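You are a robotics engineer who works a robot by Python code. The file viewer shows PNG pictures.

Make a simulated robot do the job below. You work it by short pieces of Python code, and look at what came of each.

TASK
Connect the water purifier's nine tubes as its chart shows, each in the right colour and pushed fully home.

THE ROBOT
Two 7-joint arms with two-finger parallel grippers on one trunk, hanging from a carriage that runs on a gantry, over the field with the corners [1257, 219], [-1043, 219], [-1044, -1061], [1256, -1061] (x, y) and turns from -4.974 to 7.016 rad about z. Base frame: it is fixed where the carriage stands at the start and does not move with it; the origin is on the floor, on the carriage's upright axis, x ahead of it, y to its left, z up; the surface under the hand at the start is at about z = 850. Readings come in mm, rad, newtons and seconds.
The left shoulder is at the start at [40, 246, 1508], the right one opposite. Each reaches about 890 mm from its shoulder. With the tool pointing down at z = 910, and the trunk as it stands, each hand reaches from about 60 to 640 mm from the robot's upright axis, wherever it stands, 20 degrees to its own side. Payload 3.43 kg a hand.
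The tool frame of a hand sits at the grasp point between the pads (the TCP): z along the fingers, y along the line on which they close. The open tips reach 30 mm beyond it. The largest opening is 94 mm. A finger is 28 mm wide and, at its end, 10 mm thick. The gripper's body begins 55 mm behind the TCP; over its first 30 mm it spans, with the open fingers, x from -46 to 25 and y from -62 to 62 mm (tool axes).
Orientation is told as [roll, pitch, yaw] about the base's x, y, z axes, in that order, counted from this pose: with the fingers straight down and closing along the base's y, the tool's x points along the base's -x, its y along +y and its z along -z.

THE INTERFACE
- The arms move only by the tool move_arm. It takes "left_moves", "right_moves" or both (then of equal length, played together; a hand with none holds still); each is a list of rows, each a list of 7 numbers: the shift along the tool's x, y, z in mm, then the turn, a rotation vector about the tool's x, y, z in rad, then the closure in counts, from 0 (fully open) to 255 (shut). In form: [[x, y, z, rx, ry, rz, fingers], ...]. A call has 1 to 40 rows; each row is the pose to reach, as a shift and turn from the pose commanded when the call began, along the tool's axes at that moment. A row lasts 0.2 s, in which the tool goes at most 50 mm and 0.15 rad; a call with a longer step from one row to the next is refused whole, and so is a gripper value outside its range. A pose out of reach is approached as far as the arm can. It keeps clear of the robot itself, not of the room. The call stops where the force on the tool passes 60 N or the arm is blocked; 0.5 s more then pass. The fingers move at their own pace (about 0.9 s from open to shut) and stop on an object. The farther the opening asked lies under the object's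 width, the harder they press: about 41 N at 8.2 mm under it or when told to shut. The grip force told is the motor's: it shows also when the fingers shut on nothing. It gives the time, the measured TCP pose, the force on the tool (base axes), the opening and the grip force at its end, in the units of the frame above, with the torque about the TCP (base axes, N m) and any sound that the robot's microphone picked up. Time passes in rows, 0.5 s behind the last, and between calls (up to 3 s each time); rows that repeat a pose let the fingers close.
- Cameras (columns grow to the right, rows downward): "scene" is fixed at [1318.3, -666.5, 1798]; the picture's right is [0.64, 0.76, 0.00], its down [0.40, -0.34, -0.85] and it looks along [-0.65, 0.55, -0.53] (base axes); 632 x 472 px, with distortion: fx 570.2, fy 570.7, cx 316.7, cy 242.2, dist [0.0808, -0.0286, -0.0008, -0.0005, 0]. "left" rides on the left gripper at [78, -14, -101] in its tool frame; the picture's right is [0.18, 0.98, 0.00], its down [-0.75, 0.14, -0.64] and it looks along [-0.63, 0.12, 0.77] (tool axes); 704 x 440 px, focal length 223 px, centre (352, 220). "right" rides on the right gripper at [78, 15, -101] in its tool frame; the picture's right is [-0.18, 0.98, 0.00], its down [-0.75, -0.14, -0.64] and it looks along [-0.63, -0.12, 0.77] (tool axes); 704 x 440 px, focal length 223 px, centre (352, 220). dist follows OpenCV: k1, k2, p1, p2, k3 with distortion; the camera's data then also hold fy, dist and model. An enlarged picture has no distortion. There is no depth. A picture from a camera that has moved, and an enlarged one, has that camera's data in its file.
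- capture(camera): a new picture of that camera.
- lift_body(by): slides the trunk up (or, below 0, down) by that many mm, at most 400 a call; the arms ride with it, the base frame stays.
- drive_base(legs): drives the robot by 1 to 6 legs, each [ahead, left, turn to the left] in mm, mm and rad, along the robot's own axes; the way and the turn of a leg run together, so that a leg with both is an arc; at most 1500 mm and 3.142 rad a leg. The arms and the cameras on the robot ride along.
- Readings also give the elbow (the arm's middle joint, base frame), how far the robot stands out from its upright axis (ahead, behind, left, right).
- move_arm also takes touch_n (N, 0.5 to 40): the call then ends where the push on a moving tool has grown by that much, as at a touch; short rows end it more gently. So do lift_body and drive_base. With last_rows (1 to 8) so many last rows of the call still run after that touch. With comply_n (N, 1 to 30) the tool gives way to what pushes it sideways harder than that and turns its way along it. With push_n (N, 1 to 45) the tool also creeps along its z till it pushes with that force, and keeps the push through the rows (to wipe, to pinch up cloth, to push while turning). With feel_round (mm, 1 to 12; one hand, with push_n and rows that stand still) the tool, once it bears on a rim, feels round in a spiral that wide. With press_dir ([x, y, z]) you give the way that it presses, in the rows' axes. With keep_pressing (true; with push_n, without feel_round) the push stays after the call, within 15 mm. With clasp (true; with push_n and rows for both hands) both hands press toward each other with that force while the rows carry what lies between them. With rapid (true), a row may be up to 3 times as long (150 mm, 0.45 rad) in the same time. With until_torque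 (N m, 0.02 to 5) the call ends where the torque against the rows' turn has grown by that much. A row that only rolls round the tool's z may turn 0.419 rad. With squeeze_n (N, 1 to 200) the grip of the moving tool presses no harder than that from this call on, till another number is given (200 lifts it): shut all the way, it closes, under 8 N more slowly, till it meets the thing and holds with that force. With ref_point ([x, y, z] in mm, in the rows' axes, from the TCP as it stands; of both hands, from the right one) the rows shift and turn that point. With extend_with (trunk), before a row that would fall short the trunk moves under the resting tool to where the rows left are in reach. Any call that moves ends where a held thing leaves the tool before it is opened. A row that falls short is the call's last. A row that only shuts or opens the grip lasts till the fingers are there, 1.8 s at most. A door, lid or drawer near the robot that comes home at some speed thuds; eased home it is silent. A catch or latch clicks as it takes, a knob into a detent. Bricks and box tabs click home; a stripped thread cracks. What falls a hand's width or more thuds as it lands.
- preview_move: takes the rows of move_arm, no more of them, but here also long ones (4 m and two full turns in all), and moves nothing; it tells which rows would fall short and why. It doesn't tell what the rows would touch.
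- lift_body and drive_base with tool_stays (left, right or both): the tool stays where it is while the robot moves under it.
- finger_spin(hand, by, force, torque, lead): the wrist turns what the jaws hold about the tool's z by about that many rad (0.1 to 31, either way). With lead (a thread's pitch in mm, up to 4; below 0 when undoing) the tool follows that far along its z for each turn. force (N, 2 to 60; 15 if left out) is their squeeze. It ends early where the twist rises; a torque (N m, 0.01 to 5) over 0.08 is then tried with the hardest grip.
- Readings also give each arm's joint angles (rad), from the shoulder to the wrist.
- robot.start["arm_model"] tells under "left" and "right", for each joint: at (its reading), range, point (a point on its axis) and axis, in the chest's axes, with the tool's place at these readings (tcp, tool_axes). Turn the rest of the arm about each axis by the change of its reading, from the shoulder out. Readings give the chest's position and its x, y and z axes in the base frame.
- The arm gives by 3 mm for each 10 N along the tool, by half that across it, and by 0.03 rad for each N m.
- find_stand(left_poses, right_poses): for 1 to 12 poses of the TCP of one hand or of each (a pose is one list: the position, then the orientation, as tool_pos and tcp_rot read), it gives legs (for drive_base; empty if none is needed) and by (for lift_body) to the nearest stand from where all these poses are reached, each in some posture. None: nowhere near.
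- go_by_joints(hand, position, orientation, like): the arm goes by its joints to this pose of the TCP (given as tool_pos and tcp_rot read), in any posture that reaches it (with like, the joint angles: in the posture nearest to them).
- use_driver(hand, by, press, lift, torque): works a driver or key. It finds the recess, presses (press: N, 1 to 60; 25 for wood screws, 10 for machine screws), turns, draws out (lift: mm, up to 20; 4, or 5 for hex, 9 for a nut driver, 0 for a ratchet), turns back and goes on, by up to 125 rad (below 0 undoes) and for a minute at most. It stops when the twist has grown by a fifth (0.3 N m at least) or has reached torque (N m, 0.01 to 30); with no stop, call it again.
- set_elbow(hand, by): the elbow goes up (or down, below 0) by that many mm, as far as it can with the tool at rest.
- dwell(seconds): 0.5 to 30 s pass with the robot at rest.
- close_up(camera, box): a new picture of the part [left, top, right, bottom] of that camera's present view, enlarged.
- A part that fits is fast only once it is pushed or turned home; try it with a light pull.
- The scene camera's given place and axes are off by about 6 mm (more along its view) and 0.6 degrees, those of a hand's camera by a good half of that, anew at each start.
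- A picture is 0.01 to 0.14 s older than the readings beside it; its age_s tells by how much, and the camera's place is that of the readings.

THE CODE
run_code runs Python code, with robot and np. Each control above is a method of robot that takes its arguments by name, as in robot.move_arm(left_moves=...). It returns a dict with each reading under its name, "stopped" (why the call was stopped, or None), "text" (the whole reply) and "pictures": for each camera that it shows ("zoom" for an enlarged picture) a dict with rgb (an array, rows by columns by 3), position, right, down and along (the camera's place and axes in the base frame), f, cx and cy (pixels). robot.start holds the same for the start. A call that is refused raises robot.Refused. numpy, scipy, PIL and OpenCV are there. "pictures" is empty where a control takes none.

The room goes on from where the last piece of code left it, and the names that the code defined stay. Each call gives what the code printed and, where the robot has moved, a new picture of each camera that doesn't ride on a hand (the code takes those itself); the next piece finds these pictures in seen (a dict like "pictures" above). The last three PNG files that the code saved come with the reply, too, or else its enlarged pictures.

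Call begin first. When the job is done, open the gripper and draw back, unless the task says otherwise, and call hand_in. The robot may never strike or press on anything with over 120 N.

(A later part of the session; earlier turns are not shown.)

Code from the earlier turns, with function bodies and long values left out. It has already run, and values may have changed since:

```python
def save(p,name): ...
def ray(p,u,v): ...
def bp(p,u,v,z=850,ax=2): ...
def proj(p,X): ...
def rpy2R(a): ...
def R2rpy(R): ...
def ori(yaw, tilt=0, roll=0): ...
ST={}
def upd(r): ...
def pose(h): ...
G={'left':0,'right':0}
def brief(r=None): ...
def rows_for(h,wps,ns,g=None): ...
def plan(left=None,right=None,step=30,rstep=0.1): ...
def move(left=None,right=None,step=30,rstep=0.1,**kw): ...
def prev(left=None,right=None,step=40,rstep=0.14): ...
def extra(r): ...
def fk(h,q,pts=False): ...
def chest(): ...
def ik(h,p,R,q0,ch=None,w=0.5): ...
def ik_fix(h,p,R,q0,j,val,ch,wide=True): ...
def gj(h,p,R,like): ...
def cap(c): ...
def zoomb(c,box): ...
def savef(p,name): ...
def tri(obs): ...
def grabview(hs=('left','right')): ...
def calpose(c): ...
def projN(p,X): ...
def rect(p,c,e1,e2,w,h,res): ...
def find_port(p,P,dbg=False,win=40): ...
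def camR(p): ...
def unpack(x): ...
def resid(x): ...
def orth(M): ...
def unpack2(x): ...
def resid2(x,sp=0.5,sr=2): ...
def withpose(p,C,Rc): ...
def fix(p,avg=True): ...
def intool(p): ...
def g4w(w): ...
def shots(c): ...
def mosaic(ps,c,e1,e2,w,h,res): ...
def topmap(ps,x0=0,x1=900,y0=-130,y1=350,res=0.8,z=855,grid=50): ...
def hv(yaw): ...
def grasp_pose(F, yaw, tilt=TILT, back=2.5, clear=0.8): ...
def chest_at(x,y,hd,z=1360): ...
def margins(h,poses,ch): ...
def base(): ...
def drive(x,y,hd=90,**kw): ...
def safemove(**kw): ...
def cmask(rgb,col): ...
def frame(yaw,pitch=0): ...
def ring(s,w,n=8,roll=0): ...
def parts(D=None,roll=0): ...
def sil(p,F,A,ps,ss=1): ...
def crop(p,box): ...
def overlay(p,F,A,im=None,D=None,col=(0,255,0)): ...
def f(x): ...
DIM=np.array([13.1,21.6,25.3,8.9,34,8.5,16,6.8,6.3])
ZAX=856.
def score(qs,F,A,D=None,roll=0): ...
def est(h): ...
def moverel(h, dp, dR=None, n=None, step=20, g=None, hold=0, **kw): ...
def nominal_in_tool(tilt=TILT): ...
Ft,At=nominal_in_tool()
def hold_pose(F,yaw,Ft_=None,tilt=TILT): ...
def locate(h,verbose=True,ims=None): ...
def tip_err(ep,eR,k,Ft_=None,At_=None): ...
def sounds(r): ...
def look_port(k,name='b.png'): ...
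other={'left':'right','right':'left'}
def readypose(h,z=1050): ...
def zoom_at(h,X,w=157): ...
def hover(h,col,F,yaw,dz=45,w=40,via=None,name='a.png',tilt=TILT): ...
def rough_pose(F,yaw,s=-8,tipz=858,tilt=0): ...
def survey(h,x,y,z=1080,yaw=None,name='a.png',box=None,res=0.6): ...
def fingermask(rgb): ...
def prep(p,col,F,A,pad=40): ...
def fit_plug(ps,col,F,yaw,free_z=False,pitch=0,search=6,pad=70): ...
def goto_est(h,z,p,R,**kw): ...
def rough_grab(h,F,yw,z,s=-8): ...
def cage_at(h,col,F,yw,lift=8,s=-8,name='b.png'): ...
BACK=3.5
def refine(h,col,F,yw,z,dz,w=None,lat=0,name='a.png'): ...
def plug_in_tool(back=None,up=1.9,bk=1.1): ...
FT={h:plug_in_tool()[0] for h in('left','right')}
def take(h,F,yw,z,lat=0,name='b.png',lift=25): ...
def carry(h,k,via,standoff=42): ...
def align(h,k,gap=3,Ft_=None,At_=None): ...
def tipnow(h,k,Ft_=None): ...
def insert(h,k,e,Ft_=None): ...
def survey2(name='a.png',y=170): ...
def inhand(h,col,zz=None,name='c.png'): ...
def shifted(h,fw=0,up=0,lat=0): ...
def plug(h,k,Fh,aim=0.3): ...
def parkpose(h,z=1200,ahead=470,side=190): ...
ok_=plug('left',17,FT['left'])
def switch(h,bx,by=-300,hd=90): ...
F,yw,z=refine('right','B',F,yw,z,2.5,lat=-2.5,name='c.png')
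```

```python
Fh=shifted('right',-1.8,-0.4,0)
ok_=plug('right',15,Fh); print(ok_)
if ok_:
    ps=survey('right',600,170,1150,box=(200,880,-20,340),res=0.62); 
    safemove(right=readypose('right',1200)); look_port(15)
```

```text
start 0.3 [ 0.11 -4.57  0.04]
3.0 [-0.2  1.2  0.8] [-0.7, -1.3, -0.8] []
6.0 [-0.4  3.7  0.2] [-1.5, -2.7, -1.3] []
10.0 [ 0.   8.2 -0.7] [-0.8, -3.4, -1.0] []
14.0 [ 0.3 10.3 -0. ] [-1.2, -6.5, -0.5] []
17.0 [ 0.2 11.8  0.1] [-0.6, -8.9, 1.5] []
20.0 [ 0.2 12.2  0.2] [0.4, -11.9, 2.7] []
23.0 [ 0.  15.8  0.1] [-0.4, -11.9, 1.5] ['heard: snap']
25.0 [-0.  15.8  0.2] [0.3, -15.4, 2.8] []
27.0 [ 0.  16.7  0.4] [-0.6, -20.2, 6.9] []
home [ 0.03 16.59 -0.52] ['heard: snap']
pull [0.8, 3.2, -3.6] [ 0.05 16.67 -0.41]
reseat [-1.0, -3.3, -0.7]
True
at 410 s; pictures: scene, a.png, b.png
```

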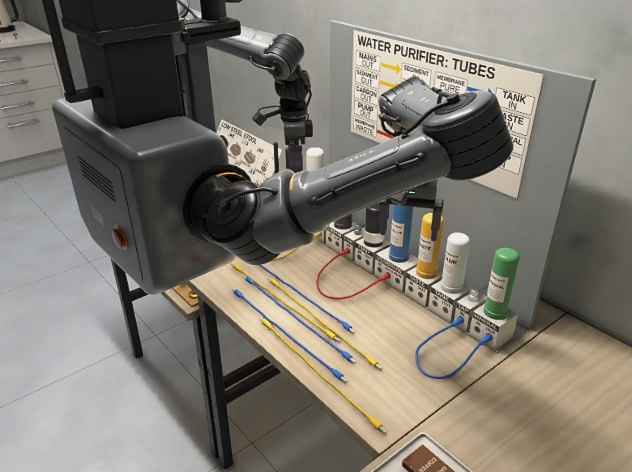

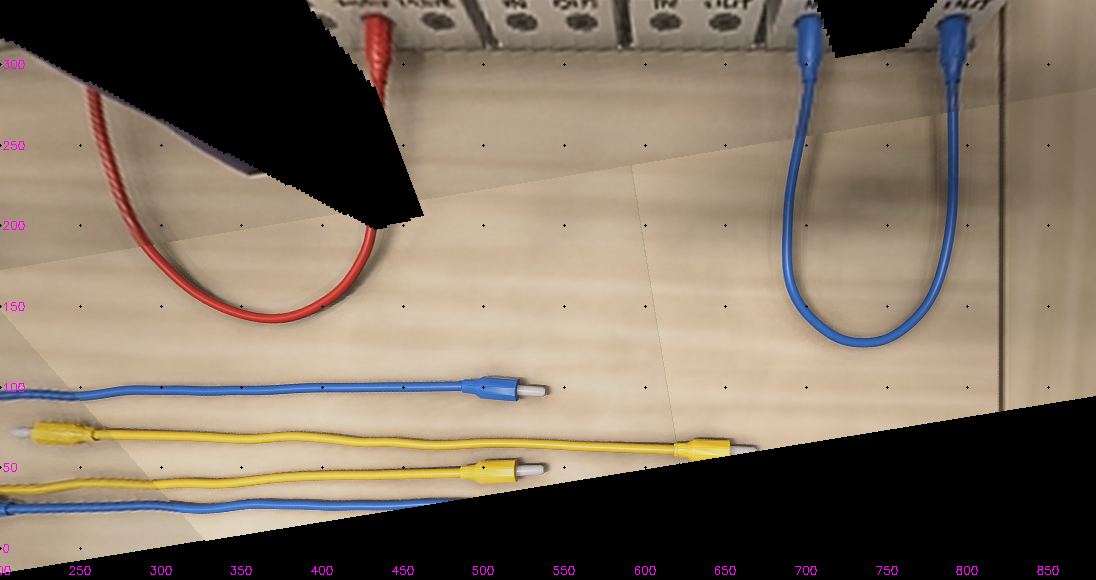

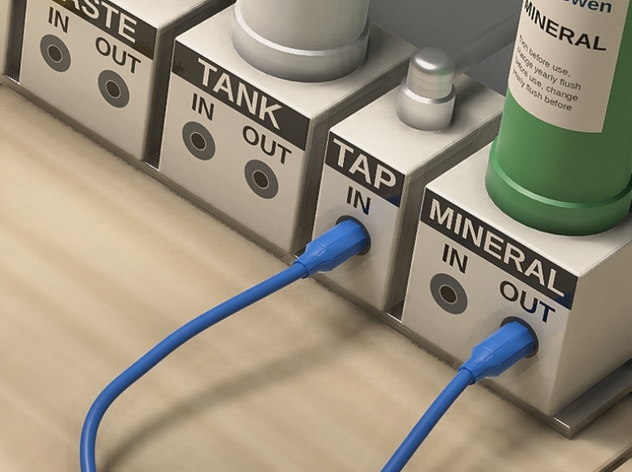

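```python
BACKH={'left':3.7,'right':4.3}
FT['left']=plug_in_tool(back=3.7,up=1.0,bk=0.8)[0]+At@[0,0.3,0]
FT['right']=plug_in_tool(back=4.3,up=1.4,bk=1.3)[0]
def use(h):
    global BACK; BACK=BACKH[h]
switch('left',900); use('left')
F,yw,z=hover('left','B',[521,98,ZAX],-2,w=30)
F,yw,z=refine('left','B',F,yw,z,14,w=23,name='b.png')
```

```text
[518.0, 94.0, 550.0, 457.0]
plug [523.7  99.2 856. ] -3.2 q 0.81
plug [523.6  99.5 856. ] -3.0 q 0.81 togo along/lat/z [ -0.7   1.1 -14.6]
at 420 s; pictures: scene, a.png, b.png
```

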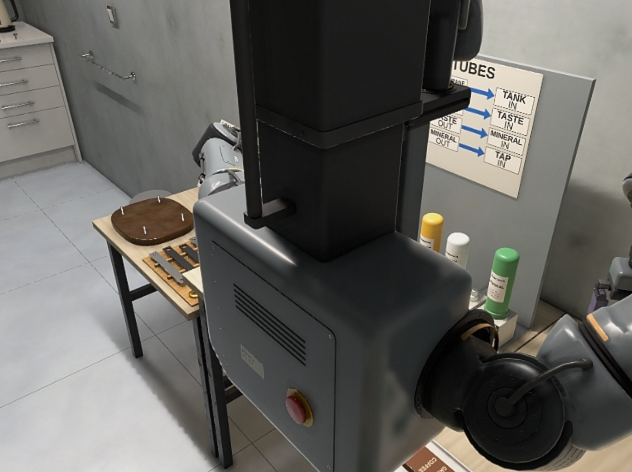

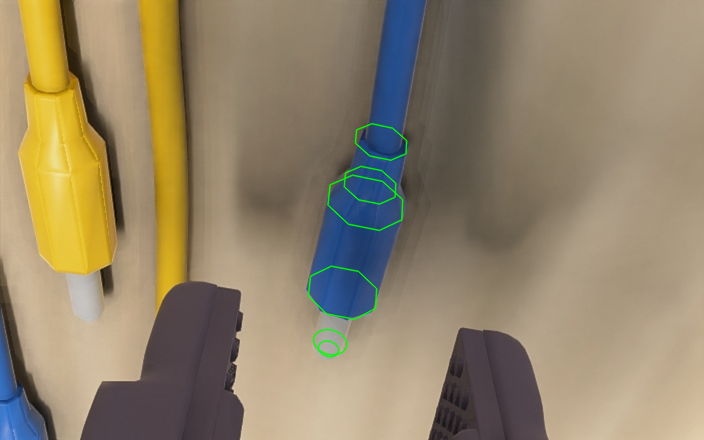

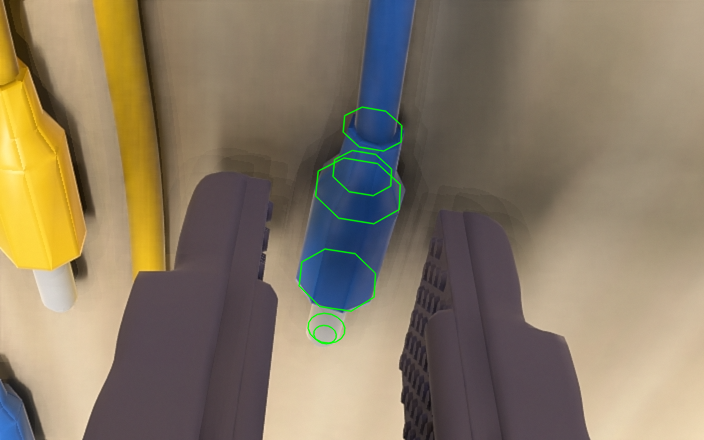

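```python
zz=take('left',F,yw,z,name='c.png')
carry('left',16,[([630,150,925],15),([730,225,925],55),([743,255,915],88)])
e=align('left',16); save(cap('left'),'b.png')
```

```text
STOPPED: stopped in row 8 (left hand): the force on the tool changed by as much as was asked; the commanded pose now lies on the row's line, as far along as the tool got
corner z 849.9 [0.0, 0.0, -0.7]
width 12.0 41.2 [-0.5, -0.1, 0.1]
width 12.0 [-0.4, -0.4, -0.7] [ 1.33  0.52 -1.79  1.54 -1.04 -0.46  2.52]
ports [10, 11, 12, 13, 14] corr [ 0.49  0.4  -0.3  -0.04 -0.77 -0.68]
ports [11, 12, 13, 14] corr [-0.18  0.2   0.75  0.18  0.28  0.01]
ports [11, 12, 13, 14] corr [-0.33 -0.18  0.64  0.09  0.31  0.59]
tip err [ 0.11 -2.23  0.33] [90.2 -0.1]
at 434 s; pictures: scene, c.png, a.png, b.png
```

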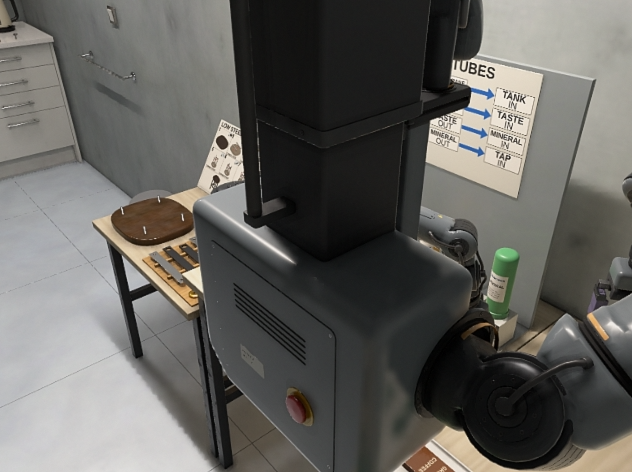

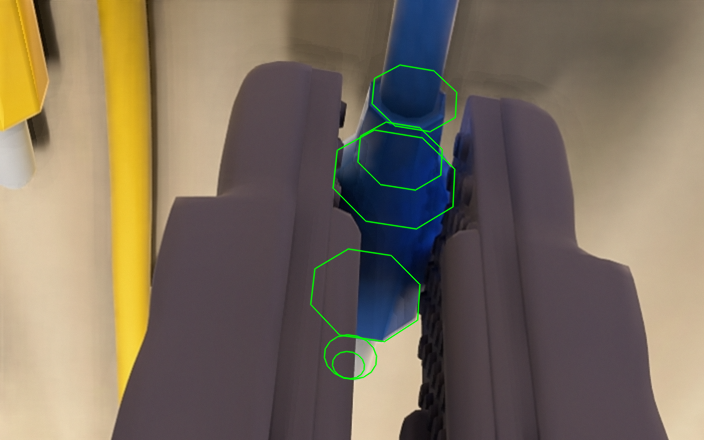

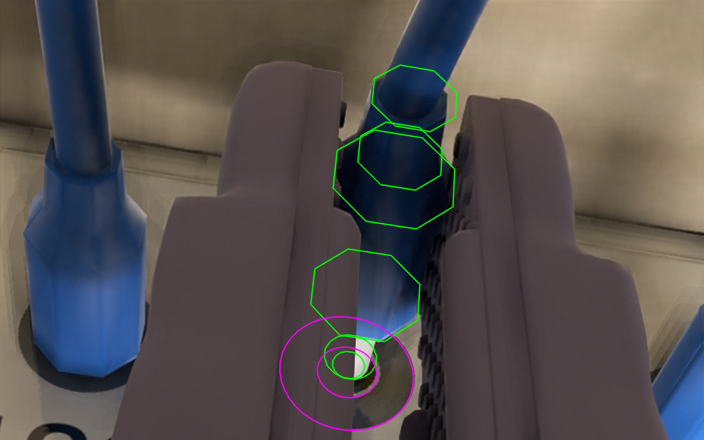

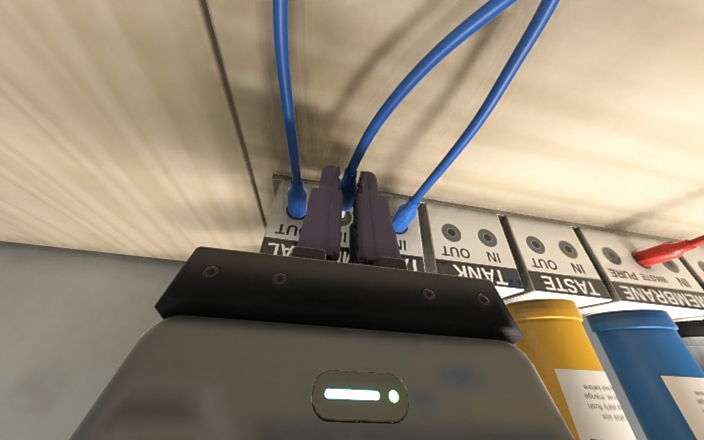

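```python
ok_=plug('left',16,FT['left']); print(ok_)
if ok_: ps=survey('left',600,150,1150,box=(200,880,-40,340),res=0.62)
```

```text
start 0.3 [ 0.11 -2.23  0.02]
3.0 [ 0.6  0.1 -1.4] [-1.8, -4.2, 1.1] []
6.0 [-0.7  3.9 -0.3] [-0.9, -2.8, 2.3] []
10.0 [-1.1  7.6 -0.1] [-2.3, -2.7, 1.9] []
14.0 [-0.9 10.6 -0.6] [-2.0, -8.2, 3.8] []
17.0 [-0.2 12.2 -0.1] [-1.7, -12.7, 6.6] []
20.0 [-0.8 16.  -0.3] [-2.2, -10.0, 5.1] ['heard: snap']
23.0 [ 0.2 15.1 -1.2] [-1.7, -16.8, 8.6] []
25.0 [-1.1 15.8 -0.6] [-1.2, -19.4, 9.8] []
home [-0.78 15.74 -0.57] ['heard: snap']
pull [-1.3, 4.1, -1.7] [-0.21 14.75  0.07]
reseat [-2.0, -4.3, 2.6]
True
at 454 s; pictures: scene, a.png
```

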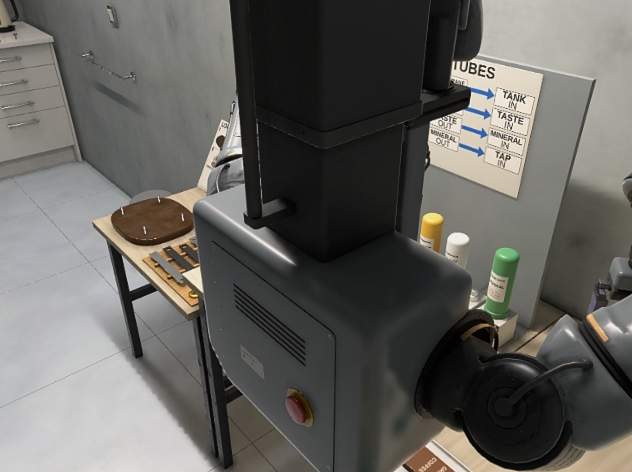

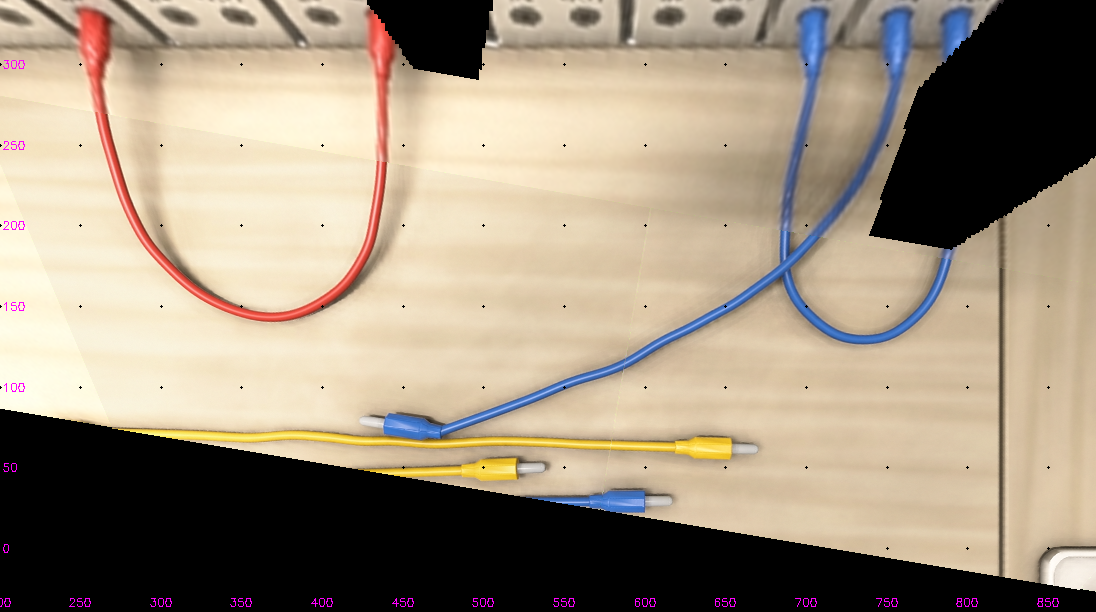

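```python
switch('right',320); use('right')
F,yw,z=hover('right','B',[439,77.5,ZAX],170)
rough_grab('right',F,yw,z,s=-8)
F,yw,z=cage_at('right','B',[428,108,ZAX],180,s=-8)
F,yw,z=refine('right','B',F,yw,z,2.5,lat=-1.5,name='c.png')
```

```text
plug [441.9  75.3 856. ] 176.1 q 0.64
STOPPED: stopped in row 9 (right hand): the force on the tool changed by as much as was asked; the commanded pose now lies on the row's line, as far along as the tool got
tips [449.9  74.3 856.2]
width 12.2 30.5
STOPPED: stopped in row 8 (right hand): the force on the tool changed by as much as was asked; the commanded pose now lies on the row's line, as far along as the tool got
caged [430.4 104.5 856. ] 182.6 q 0.88
plug [430.1 104.8 856. ] 182.5 q 0.91 togo along/lat/z [-0.1  0.5 -1.1]
at 477 s; pictures: scene, a.png, b.png, c.png
```

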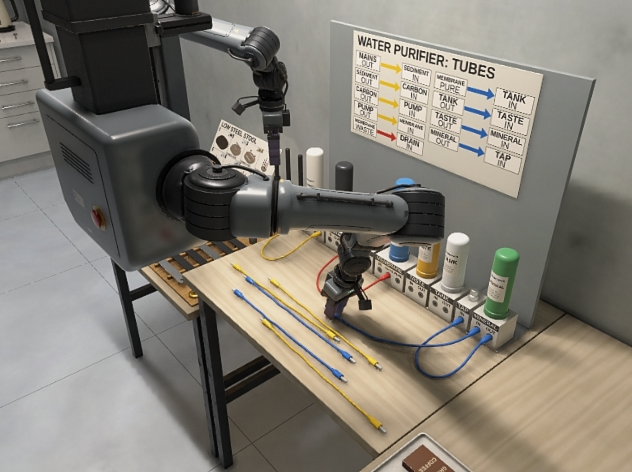

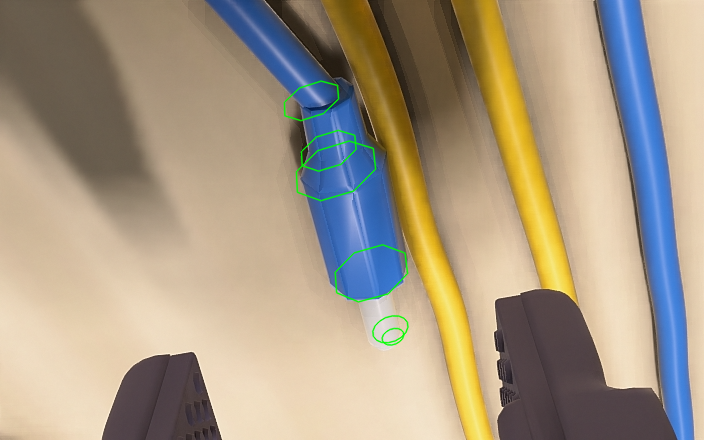

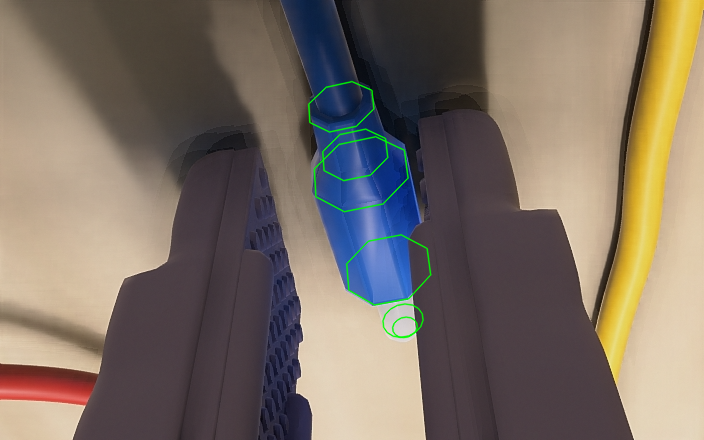

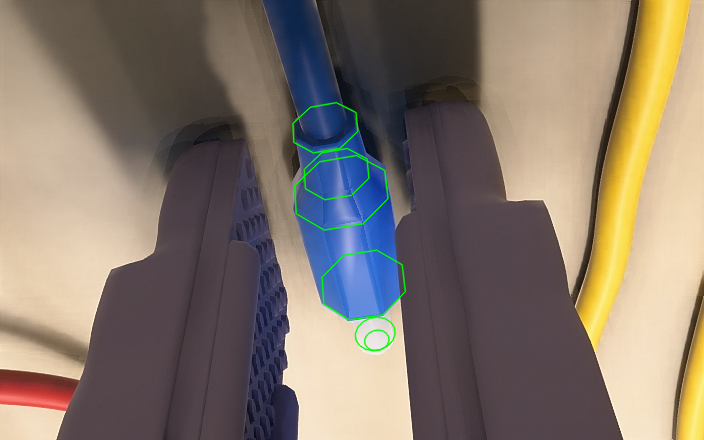

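```python
zz=take('right',F,yw,z,name='c.png')
carry('right',12,[([480,180,910],150),([540,240,910],110)])
e=align('right',12)
```

```text
STOPPED: stopped in row 7 (right hand): the force on the tool changed by as much as was asked; the commanded pose now lies on the row's line, as far along as the tool got
corner z 849.3 [0.0, 0.1, 0.0]
width 11.9 40.6 [0.0, 0.1, 0.1]
width 12.0 [-0.4, -0.4, -0.6] [ 1.42  0.74 -1.92  1.64 -0.92 -0.39  2.41]
ports [6, 7, 8, 10, 14] corr [-0.08  0.64 -0.22  0.   -0.72 -0.78]
ports [7, 8, 10, 14] corr [ 0.18  0.88  0.18  0.14 -0.58  0.77]
ports [7, 8, 10, 14] corr [-0.32  0.24 -0.11  0.01 -1.51  0.82]
tip err [ 0.91 -3.23 -0.21] [90.1 -0.4]
at 489 s; pictures: scene, c.png, a.png, b.png
```

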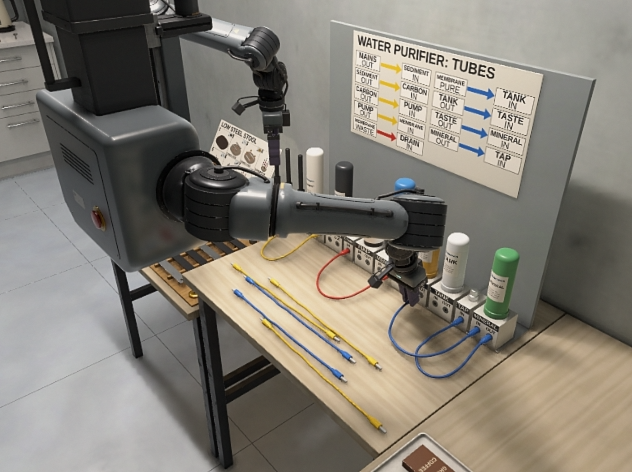

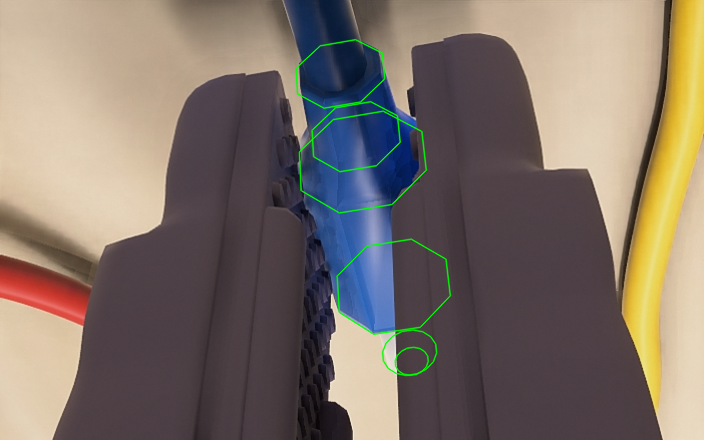

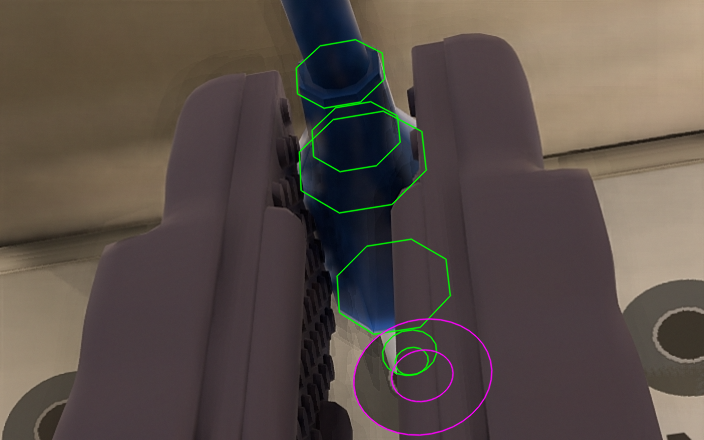

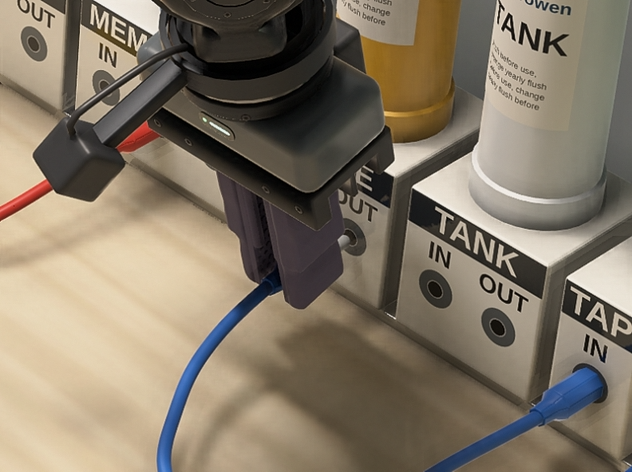

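```python
ok_=plug('right',12,FT['right'],aim=0.4); print(ok_)
if ok_: ps=survey2(y=90)
```

```text
start 0.4 [ 0.03 -3.45  0.31]
3.0 [ 0.9  2.8 -0.3] [-0.7, -0.6, -1.0] []
6.0 [0.3 3.3 0. ] [0.3, -2.4, -1.9] []
10.0 [ 0.1  8.9 -0.1] [-0.8, -2.9, -0.4] []
14.0 [ 0.3 10.5 -0.9] [-1.0, -7.1, 2.1] []
17.0 [ 0.  12.8 -0.5] [-0.2, -11.6, 3.8] []
20.0 [-0.5 15.  -0.9] [-1.4, -9.4, 2.5] ['heard: snap']
23.0 [ 1.  16.8 -0.4] [0.7, -14.9, 5.6] []
25.0 [-0.  17.2 -1.1] [-0.8, -17.5, 7.1] []
27.0 [ 0.4 17.3 -1.3] [-1.5, -22.2, 7.3] []
home [ 0.04 16.92 -1.32] ['heard: snap']
pull [0.2, 6.3, -5.4] [ 0.05 16.77 -1.03]
reseat [0.7, 1.2, -2.4]
True
at 512 s; pictures: scene, a.png
```

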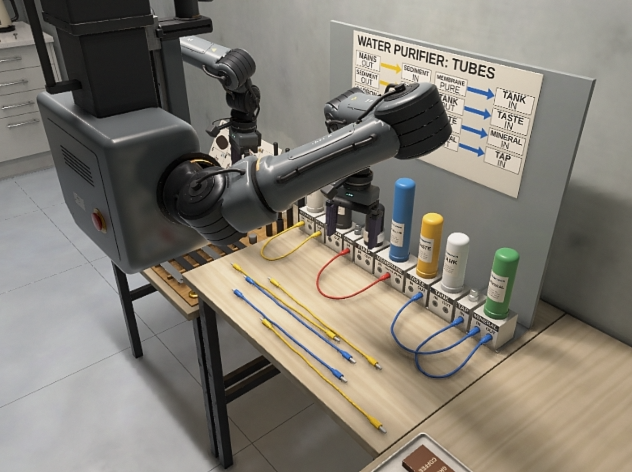

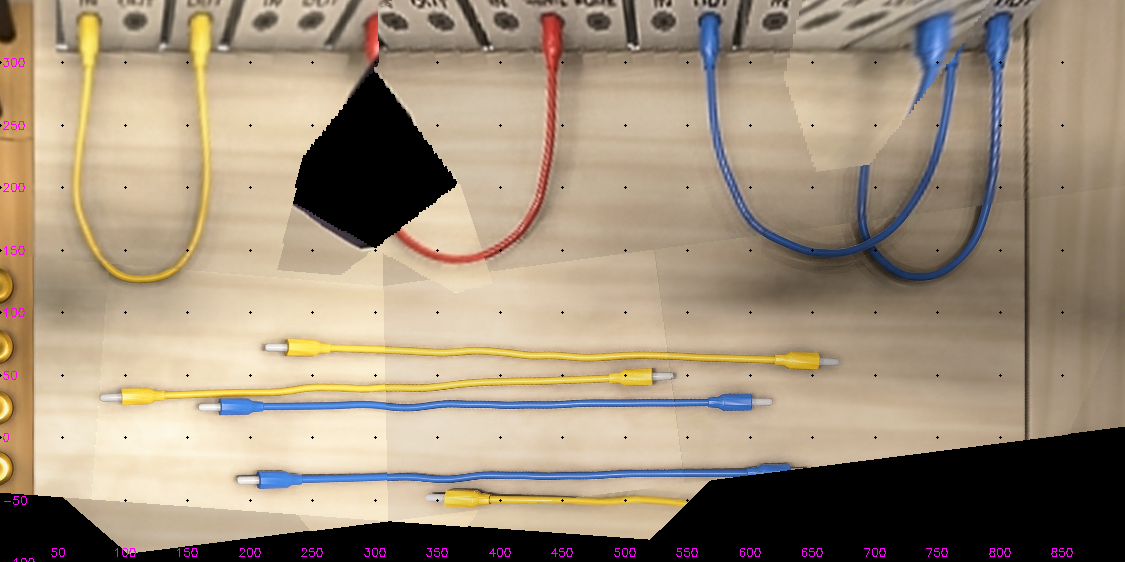

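```python
switch('right',-60); use('right')
F,yw,z=hover('right','Y',[229,72,ZAX],177,w=30)
F,yw,z=refine('right','Y',F,yw,z,14,w=23,name='b.png')
```

```text
plug [229.1  70.9 856. ] 179.1 q 0.9
plug [226.9  71.9 856. ] 179.0 q 0.92 togo along/lat/z [  1.2  -1.1 -14.3]
at 520 s; pictures: scene, a.png, b.png
```

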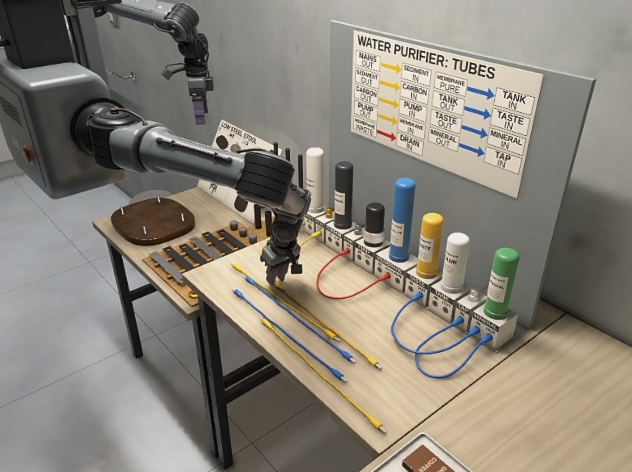

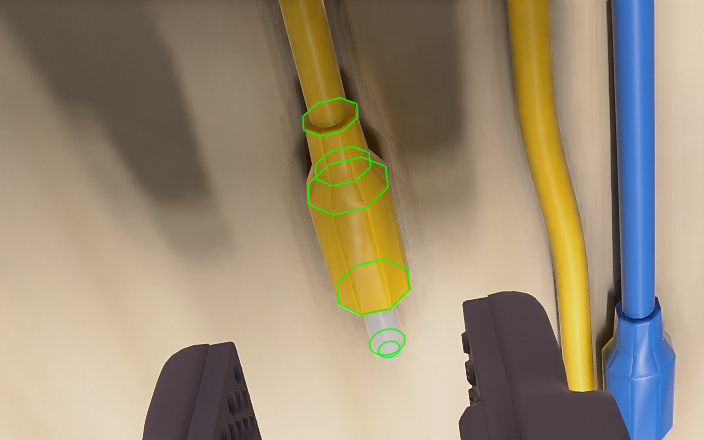

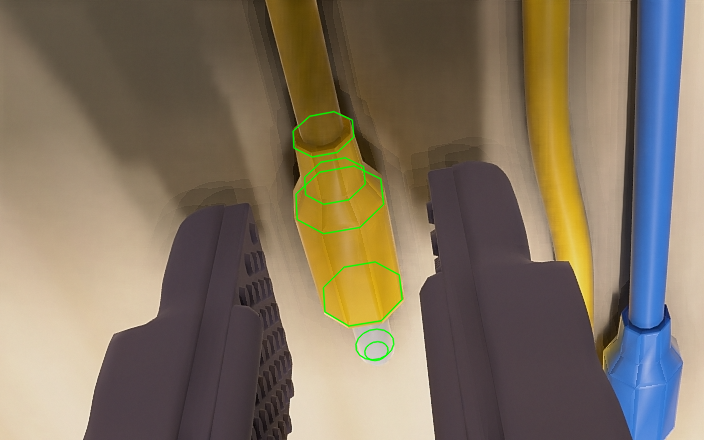

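```python
zz=take('right',F,yw,z,name='c.png')
carry('right',1,[([160,150,925],150),([110,225,925],115),([107,255,915],92)])
e=align('right',1)
```

```text
STOPPED: stopped in row 8 (right hand): the force on the tool changed by as much as was asked; the commanded pose now lies on the row's line, as far along as the tool got
corner z 850.3 [1.1, 0.6, -0.5]
width 12.3 40.7 [-0.1, 0.8, -0.6]
width 12.2 [0.8, 0.6, -1.0] [ 1.41  0.57 -1.88  1.61 -1.   -0.41  2.55]
ports [3, 4, 6, 7] corr [ 0.06  0.31 -0.09  0.02 -0.1   0.92]
ports [3, 4, 6, 7] corr [-0.09 -0.   -0.56 -0.13  0.11  0.55]
ports [3, 4, 6, 7] corr [-0.12  0.82 -0.37 -0.01  0.67  1.36]
tip err [ 0.24 -3.24  0.77] [90.1 -0.1]
at 534 s; pictures: scene, c.png, a.png, b.png
```

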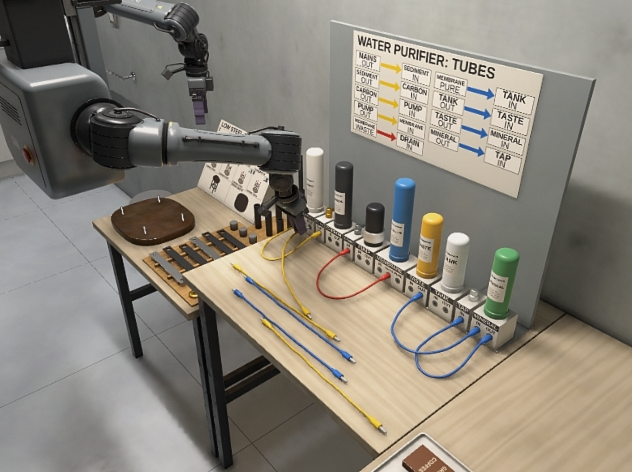

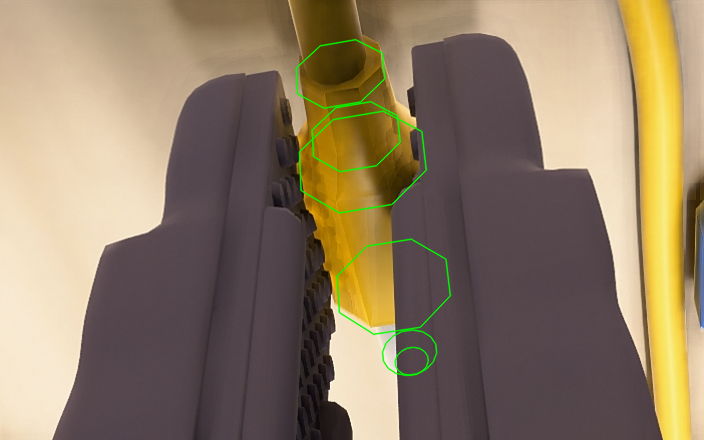

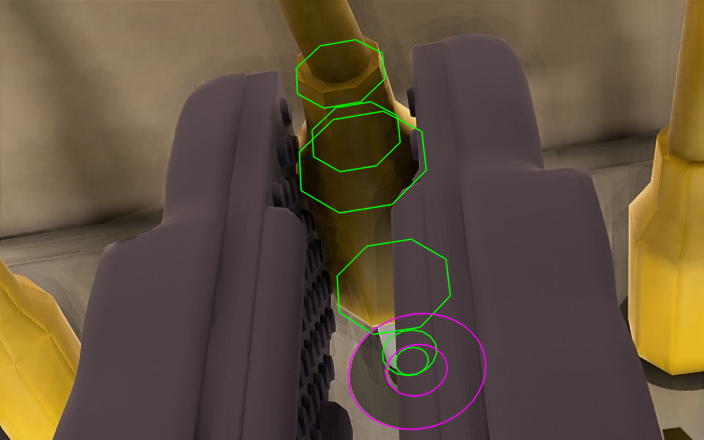

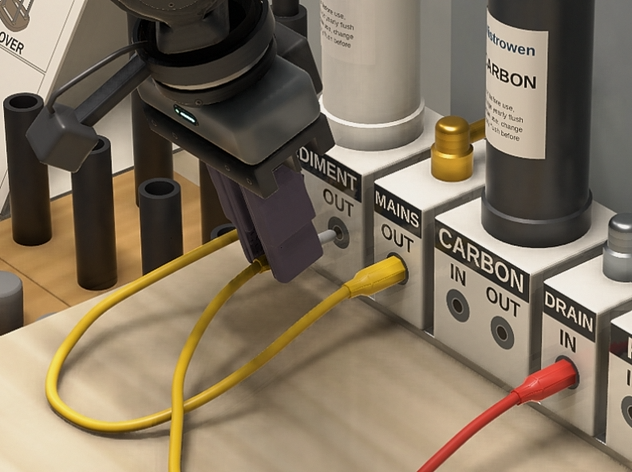

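```python
ok_=plug('right',1,shifted('right',-1.0,-0.1,0)); print(ok_)
if ok_: ps=survey('right',260,120,1150,box=(0,660,-60,340),res=0.62)
```

```text
start 0.3 [ 0.24 -4.24  0.38]
3.0 [1.  0.5 0.7] [-0.5, -1.9, -1.5] []
6.0 [ 0.2  3.8 -0.9] [0.0, -3.0, -2.7] []
10.0 [-0.   8.3  0. ] [-1.6, -3.3, -1.6] []
14.0 [ 0.2 11.2 -0.4] [-0.6, -7.0, 0.2] []
17.0 [-0.1 10.5 -0.2] [-2.3, -9.5, 0.7] []
20.0 [ 1.2 14.  -0.3] [-0.5, -9.1, 0.7] []
23.0 [-0.6 16.8 -0.2] [-1.2, -10.6, -1.0] ['heard: snap']
25.0 [-0.6 16.9 -0.3] [0.2, -15.2, 4.4] []
27.0 [ 0.2 16.5 -1. ] [-0.9, -20.8, 6.3] []
home [ 0.16 16.77 -0.59] ['heard: snap']
pull [-2.4, 3.2, -5.1] [ 0.24 16.83 -0.49]
reseat [-0.9, -4.7, -0.9]
True
at 555 s; pictures: scene, a.png
```

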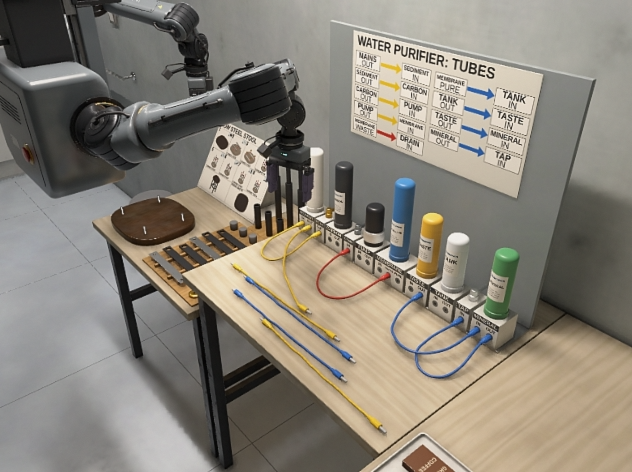

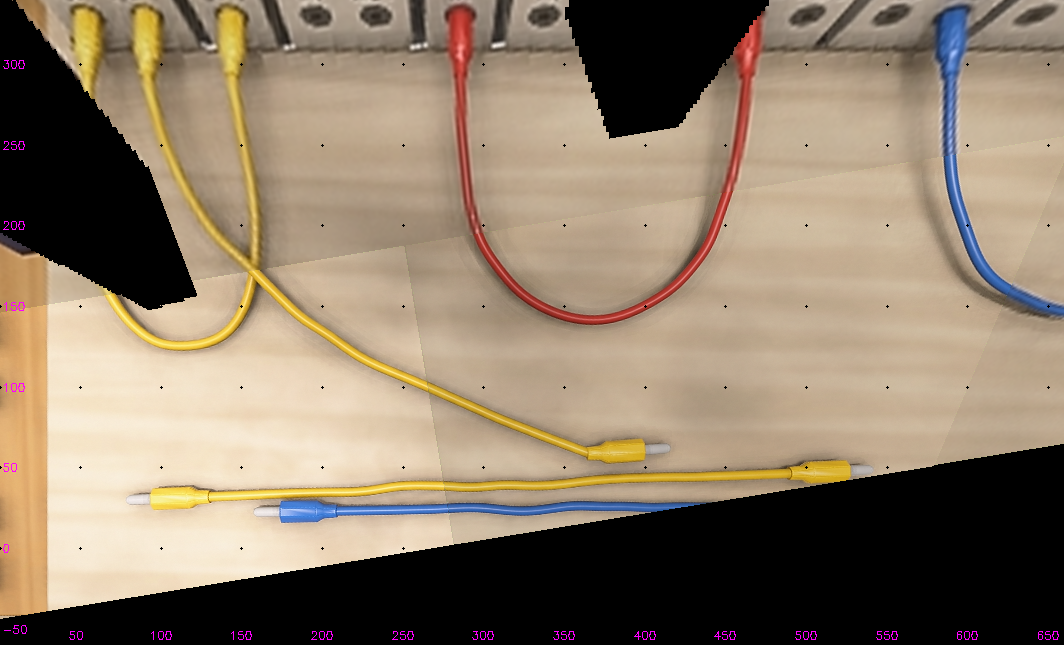

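```python
def parts(D=None,roll=0):
    D=DIM if D is None else D
    rs=[ring(0,D[0],roll=roll),ring(-D[1],D[0],roll=roll),ring(-D[2],D[3],roll=roll),ring(-D[4],D[5],roll=roll)]
    col=[np.vstack(rs[:3]),np.vstack(rs[2:])]
    stub=np.vstack([ring(0,D[7],16),ring(D[6]-2,D[7],16),ring(D[6],D[7]-2.6,16)])
    return col,stub,rs
def score(qs,F,A,D=None,roll=0):
    col,stub,_=parts(D,roll); t=0
    for q in qs:
        s1=sil(q,F,A,col); t+=float((s1*q['m']).sum())+float((sil(q,F,A,[stub])*(1-s1)*q['g']).sum())
    return t
switch('left',480); use('left')
F,yw,z=hover('left','Y',[399,61.5,ZAX],4)
rough_grab('left',F,yw,z,s=-8)
F,yw,z=cage_at('left','Y',[412,88,ZAX],-3,s=-8)
F,yw,z=refine('left','Y',F,yw,z,2.5,lat=1.5,name='c.png')
```

```text
plug [399.6  62.4 856. ] 3.4 q 0.9
STOPPED: stopped in row 9 (left hand): the force on the tool changed by as much as was asked; the commanded pose now lies on the row's line, as far along as the tool got
tips [391.3  62.7 855.9]
width 12.2 29.4
STOPPED: stopped in row 7 (left hand): the force on the tool changed by as much as was asked; the commanded pose now lies on the row's line, as far along as the tool got
caged [412.3  84.2 856. ] -8.6 q 0.76
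plug [412.6  83.6 856. ] -7.7 q 0.8 togo along/lat/z [ 1.5 -2.1 -3.1]
at 575 s; pictures: scene, a.png, b.png, c.png
```

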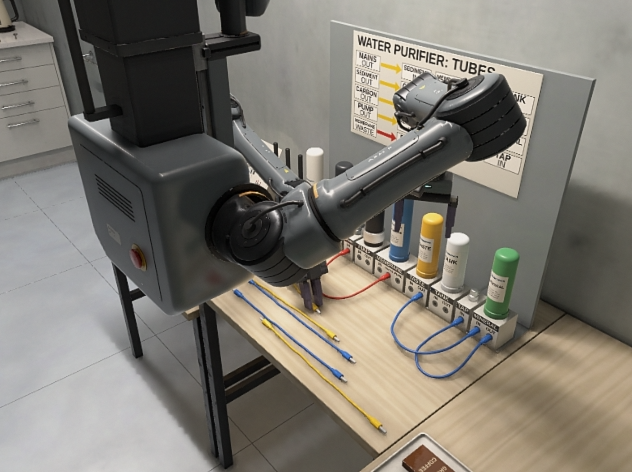

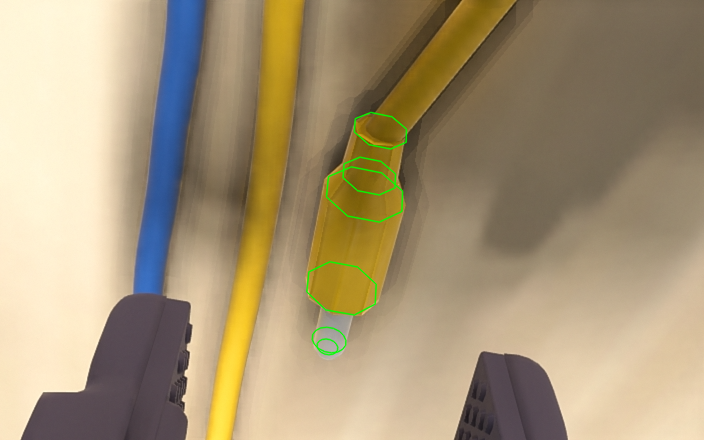

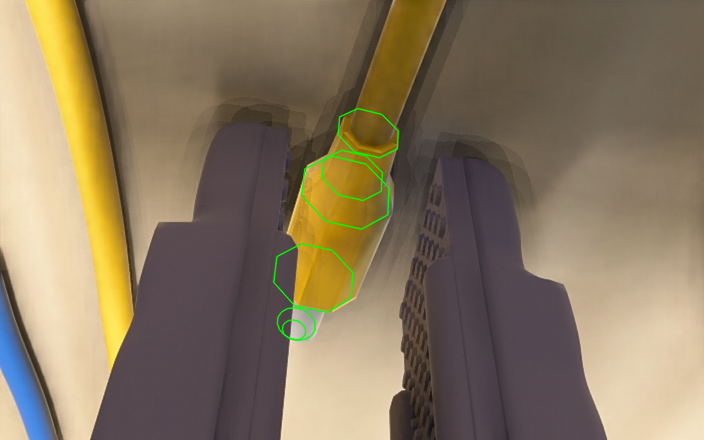

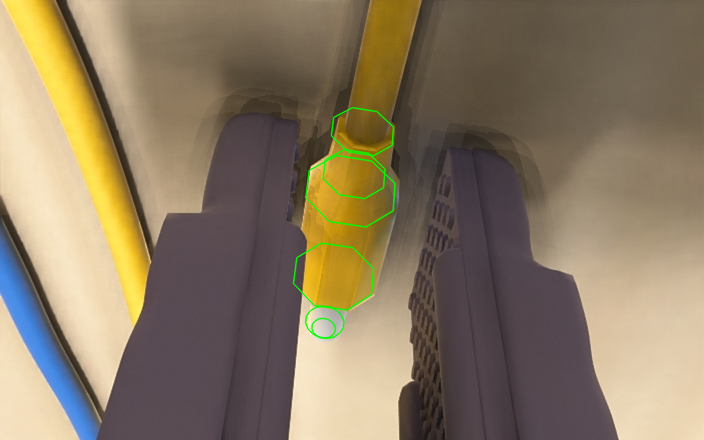

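```python
zz=take('left',F,yw,z,lat=1.5,name='c.png')
carry('left',3,[([350,170,930],25),([260,230,925],60),([205,255,912],86)])
e=align('left',3); save(cap('left'),'b.png')
```

```text
STOPPED: stopped in row 5 (left hand): the force on the tool changed by as much as was asked; the commanded pose now lies on the row's line, as far along as the tool got
corner z 851.2 [0.1, -0.1, -0.5]
width 11.4 40.6 [0.8, -0.8, 0.5]
width 11.4 [-0.7, -0.5, -0.6] [ 1.5   0.76 -2.02  1.64 -0.87 -0.31  2.38]
ports [6, 7, 8] corr [ 0.55  0.12  0.28  0.13  0.3  -0.1 ]
ports [6, 7, 8] corr [-0.89  0.17  0.09  0.05 -0.09  0.01]
ports [6, 7, 8] corr [-0.37  0.14  0.21  0.08 -0.38  0.04]
tip err [ 0.   -2.8  -0.37] [90.2  0.1]
at 587 s; pictures: scene, c.png, a.png, b.png
```

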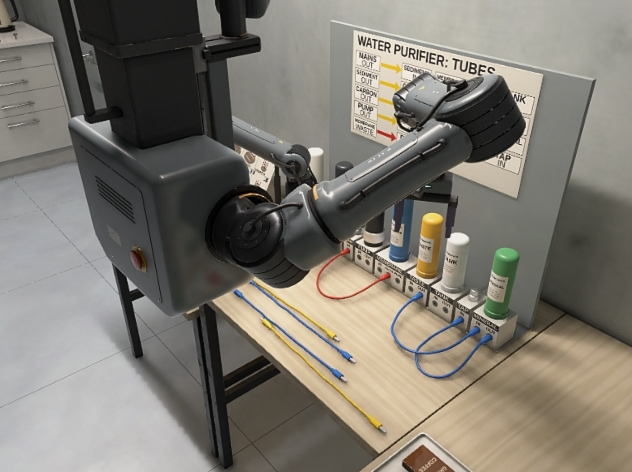

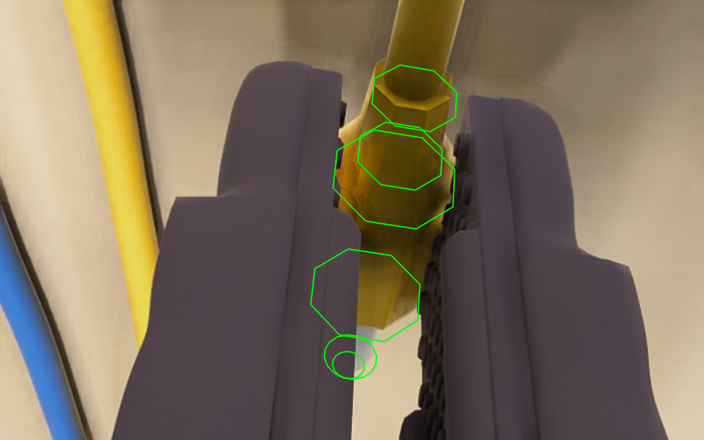

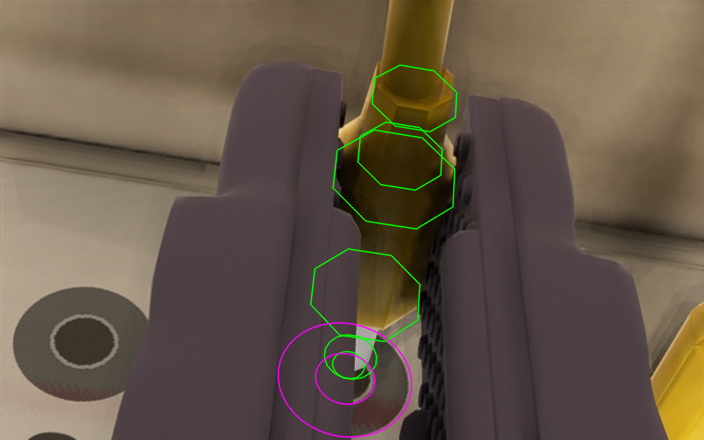

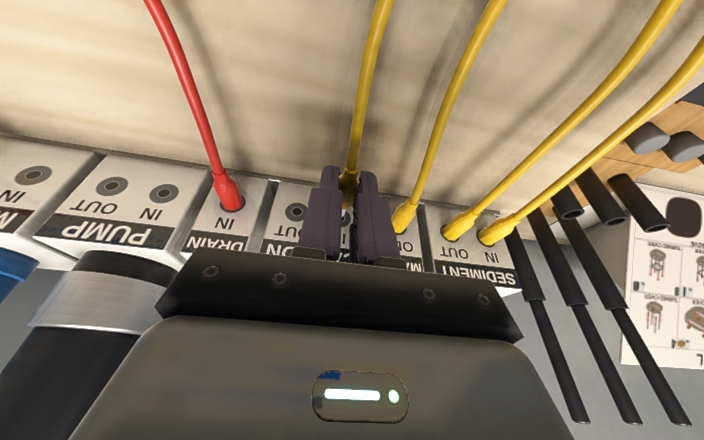

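```python
ok_=plug('left',3,shifted('left',-1.6,-0.4,0)); print(ok_)
if ok_: ps=survey2(y=110)
```

```text
start 0.3 [ 0.   -4.85 -0.21]
3.0 [-1.1  1.   0.2] [0.0, 0.4, 0.3] []
6.0 [-0.3  4.4 -0.3] [-0.2, -1.1, -2.0] []
10.0 [ 0.   8.  -0.5] [-0.3, -1.6, -2.2] []
14.0 [-1.1 10.1 -0.5] [-0.3, -5.2, -1.4] []
17.0 [-0.7 11.9 -0.9] [-0.4, -8.5, 1.5] []
20.0 [-0.8 15.5 -0.6] [0.3, -9.2, 0.8] []
23.0 [ 0.5 16.9 -0.2] [-0.3, -10.1, 1.7] ['heard: snap']
25.0 [-0.2 16.1 -1. ] [-0.6, -15.3, 4.8] []
27.0 [-0.3 16.5 -1.1] [-0.1, -18.7, 5.4] []
29.0 [-0.3 16.1 -0.4] [-0.1, -21.7, 7.0] []
home [-0.33 16.37 -0.5 ] ['heard: snap']
pull [-1.4, 3.9, -7.6] [-0.1  16.58 -0.41]
reseat [-0.8, -1.1, -3.2]
True
at 611 s; pictures: scene, a.png
```

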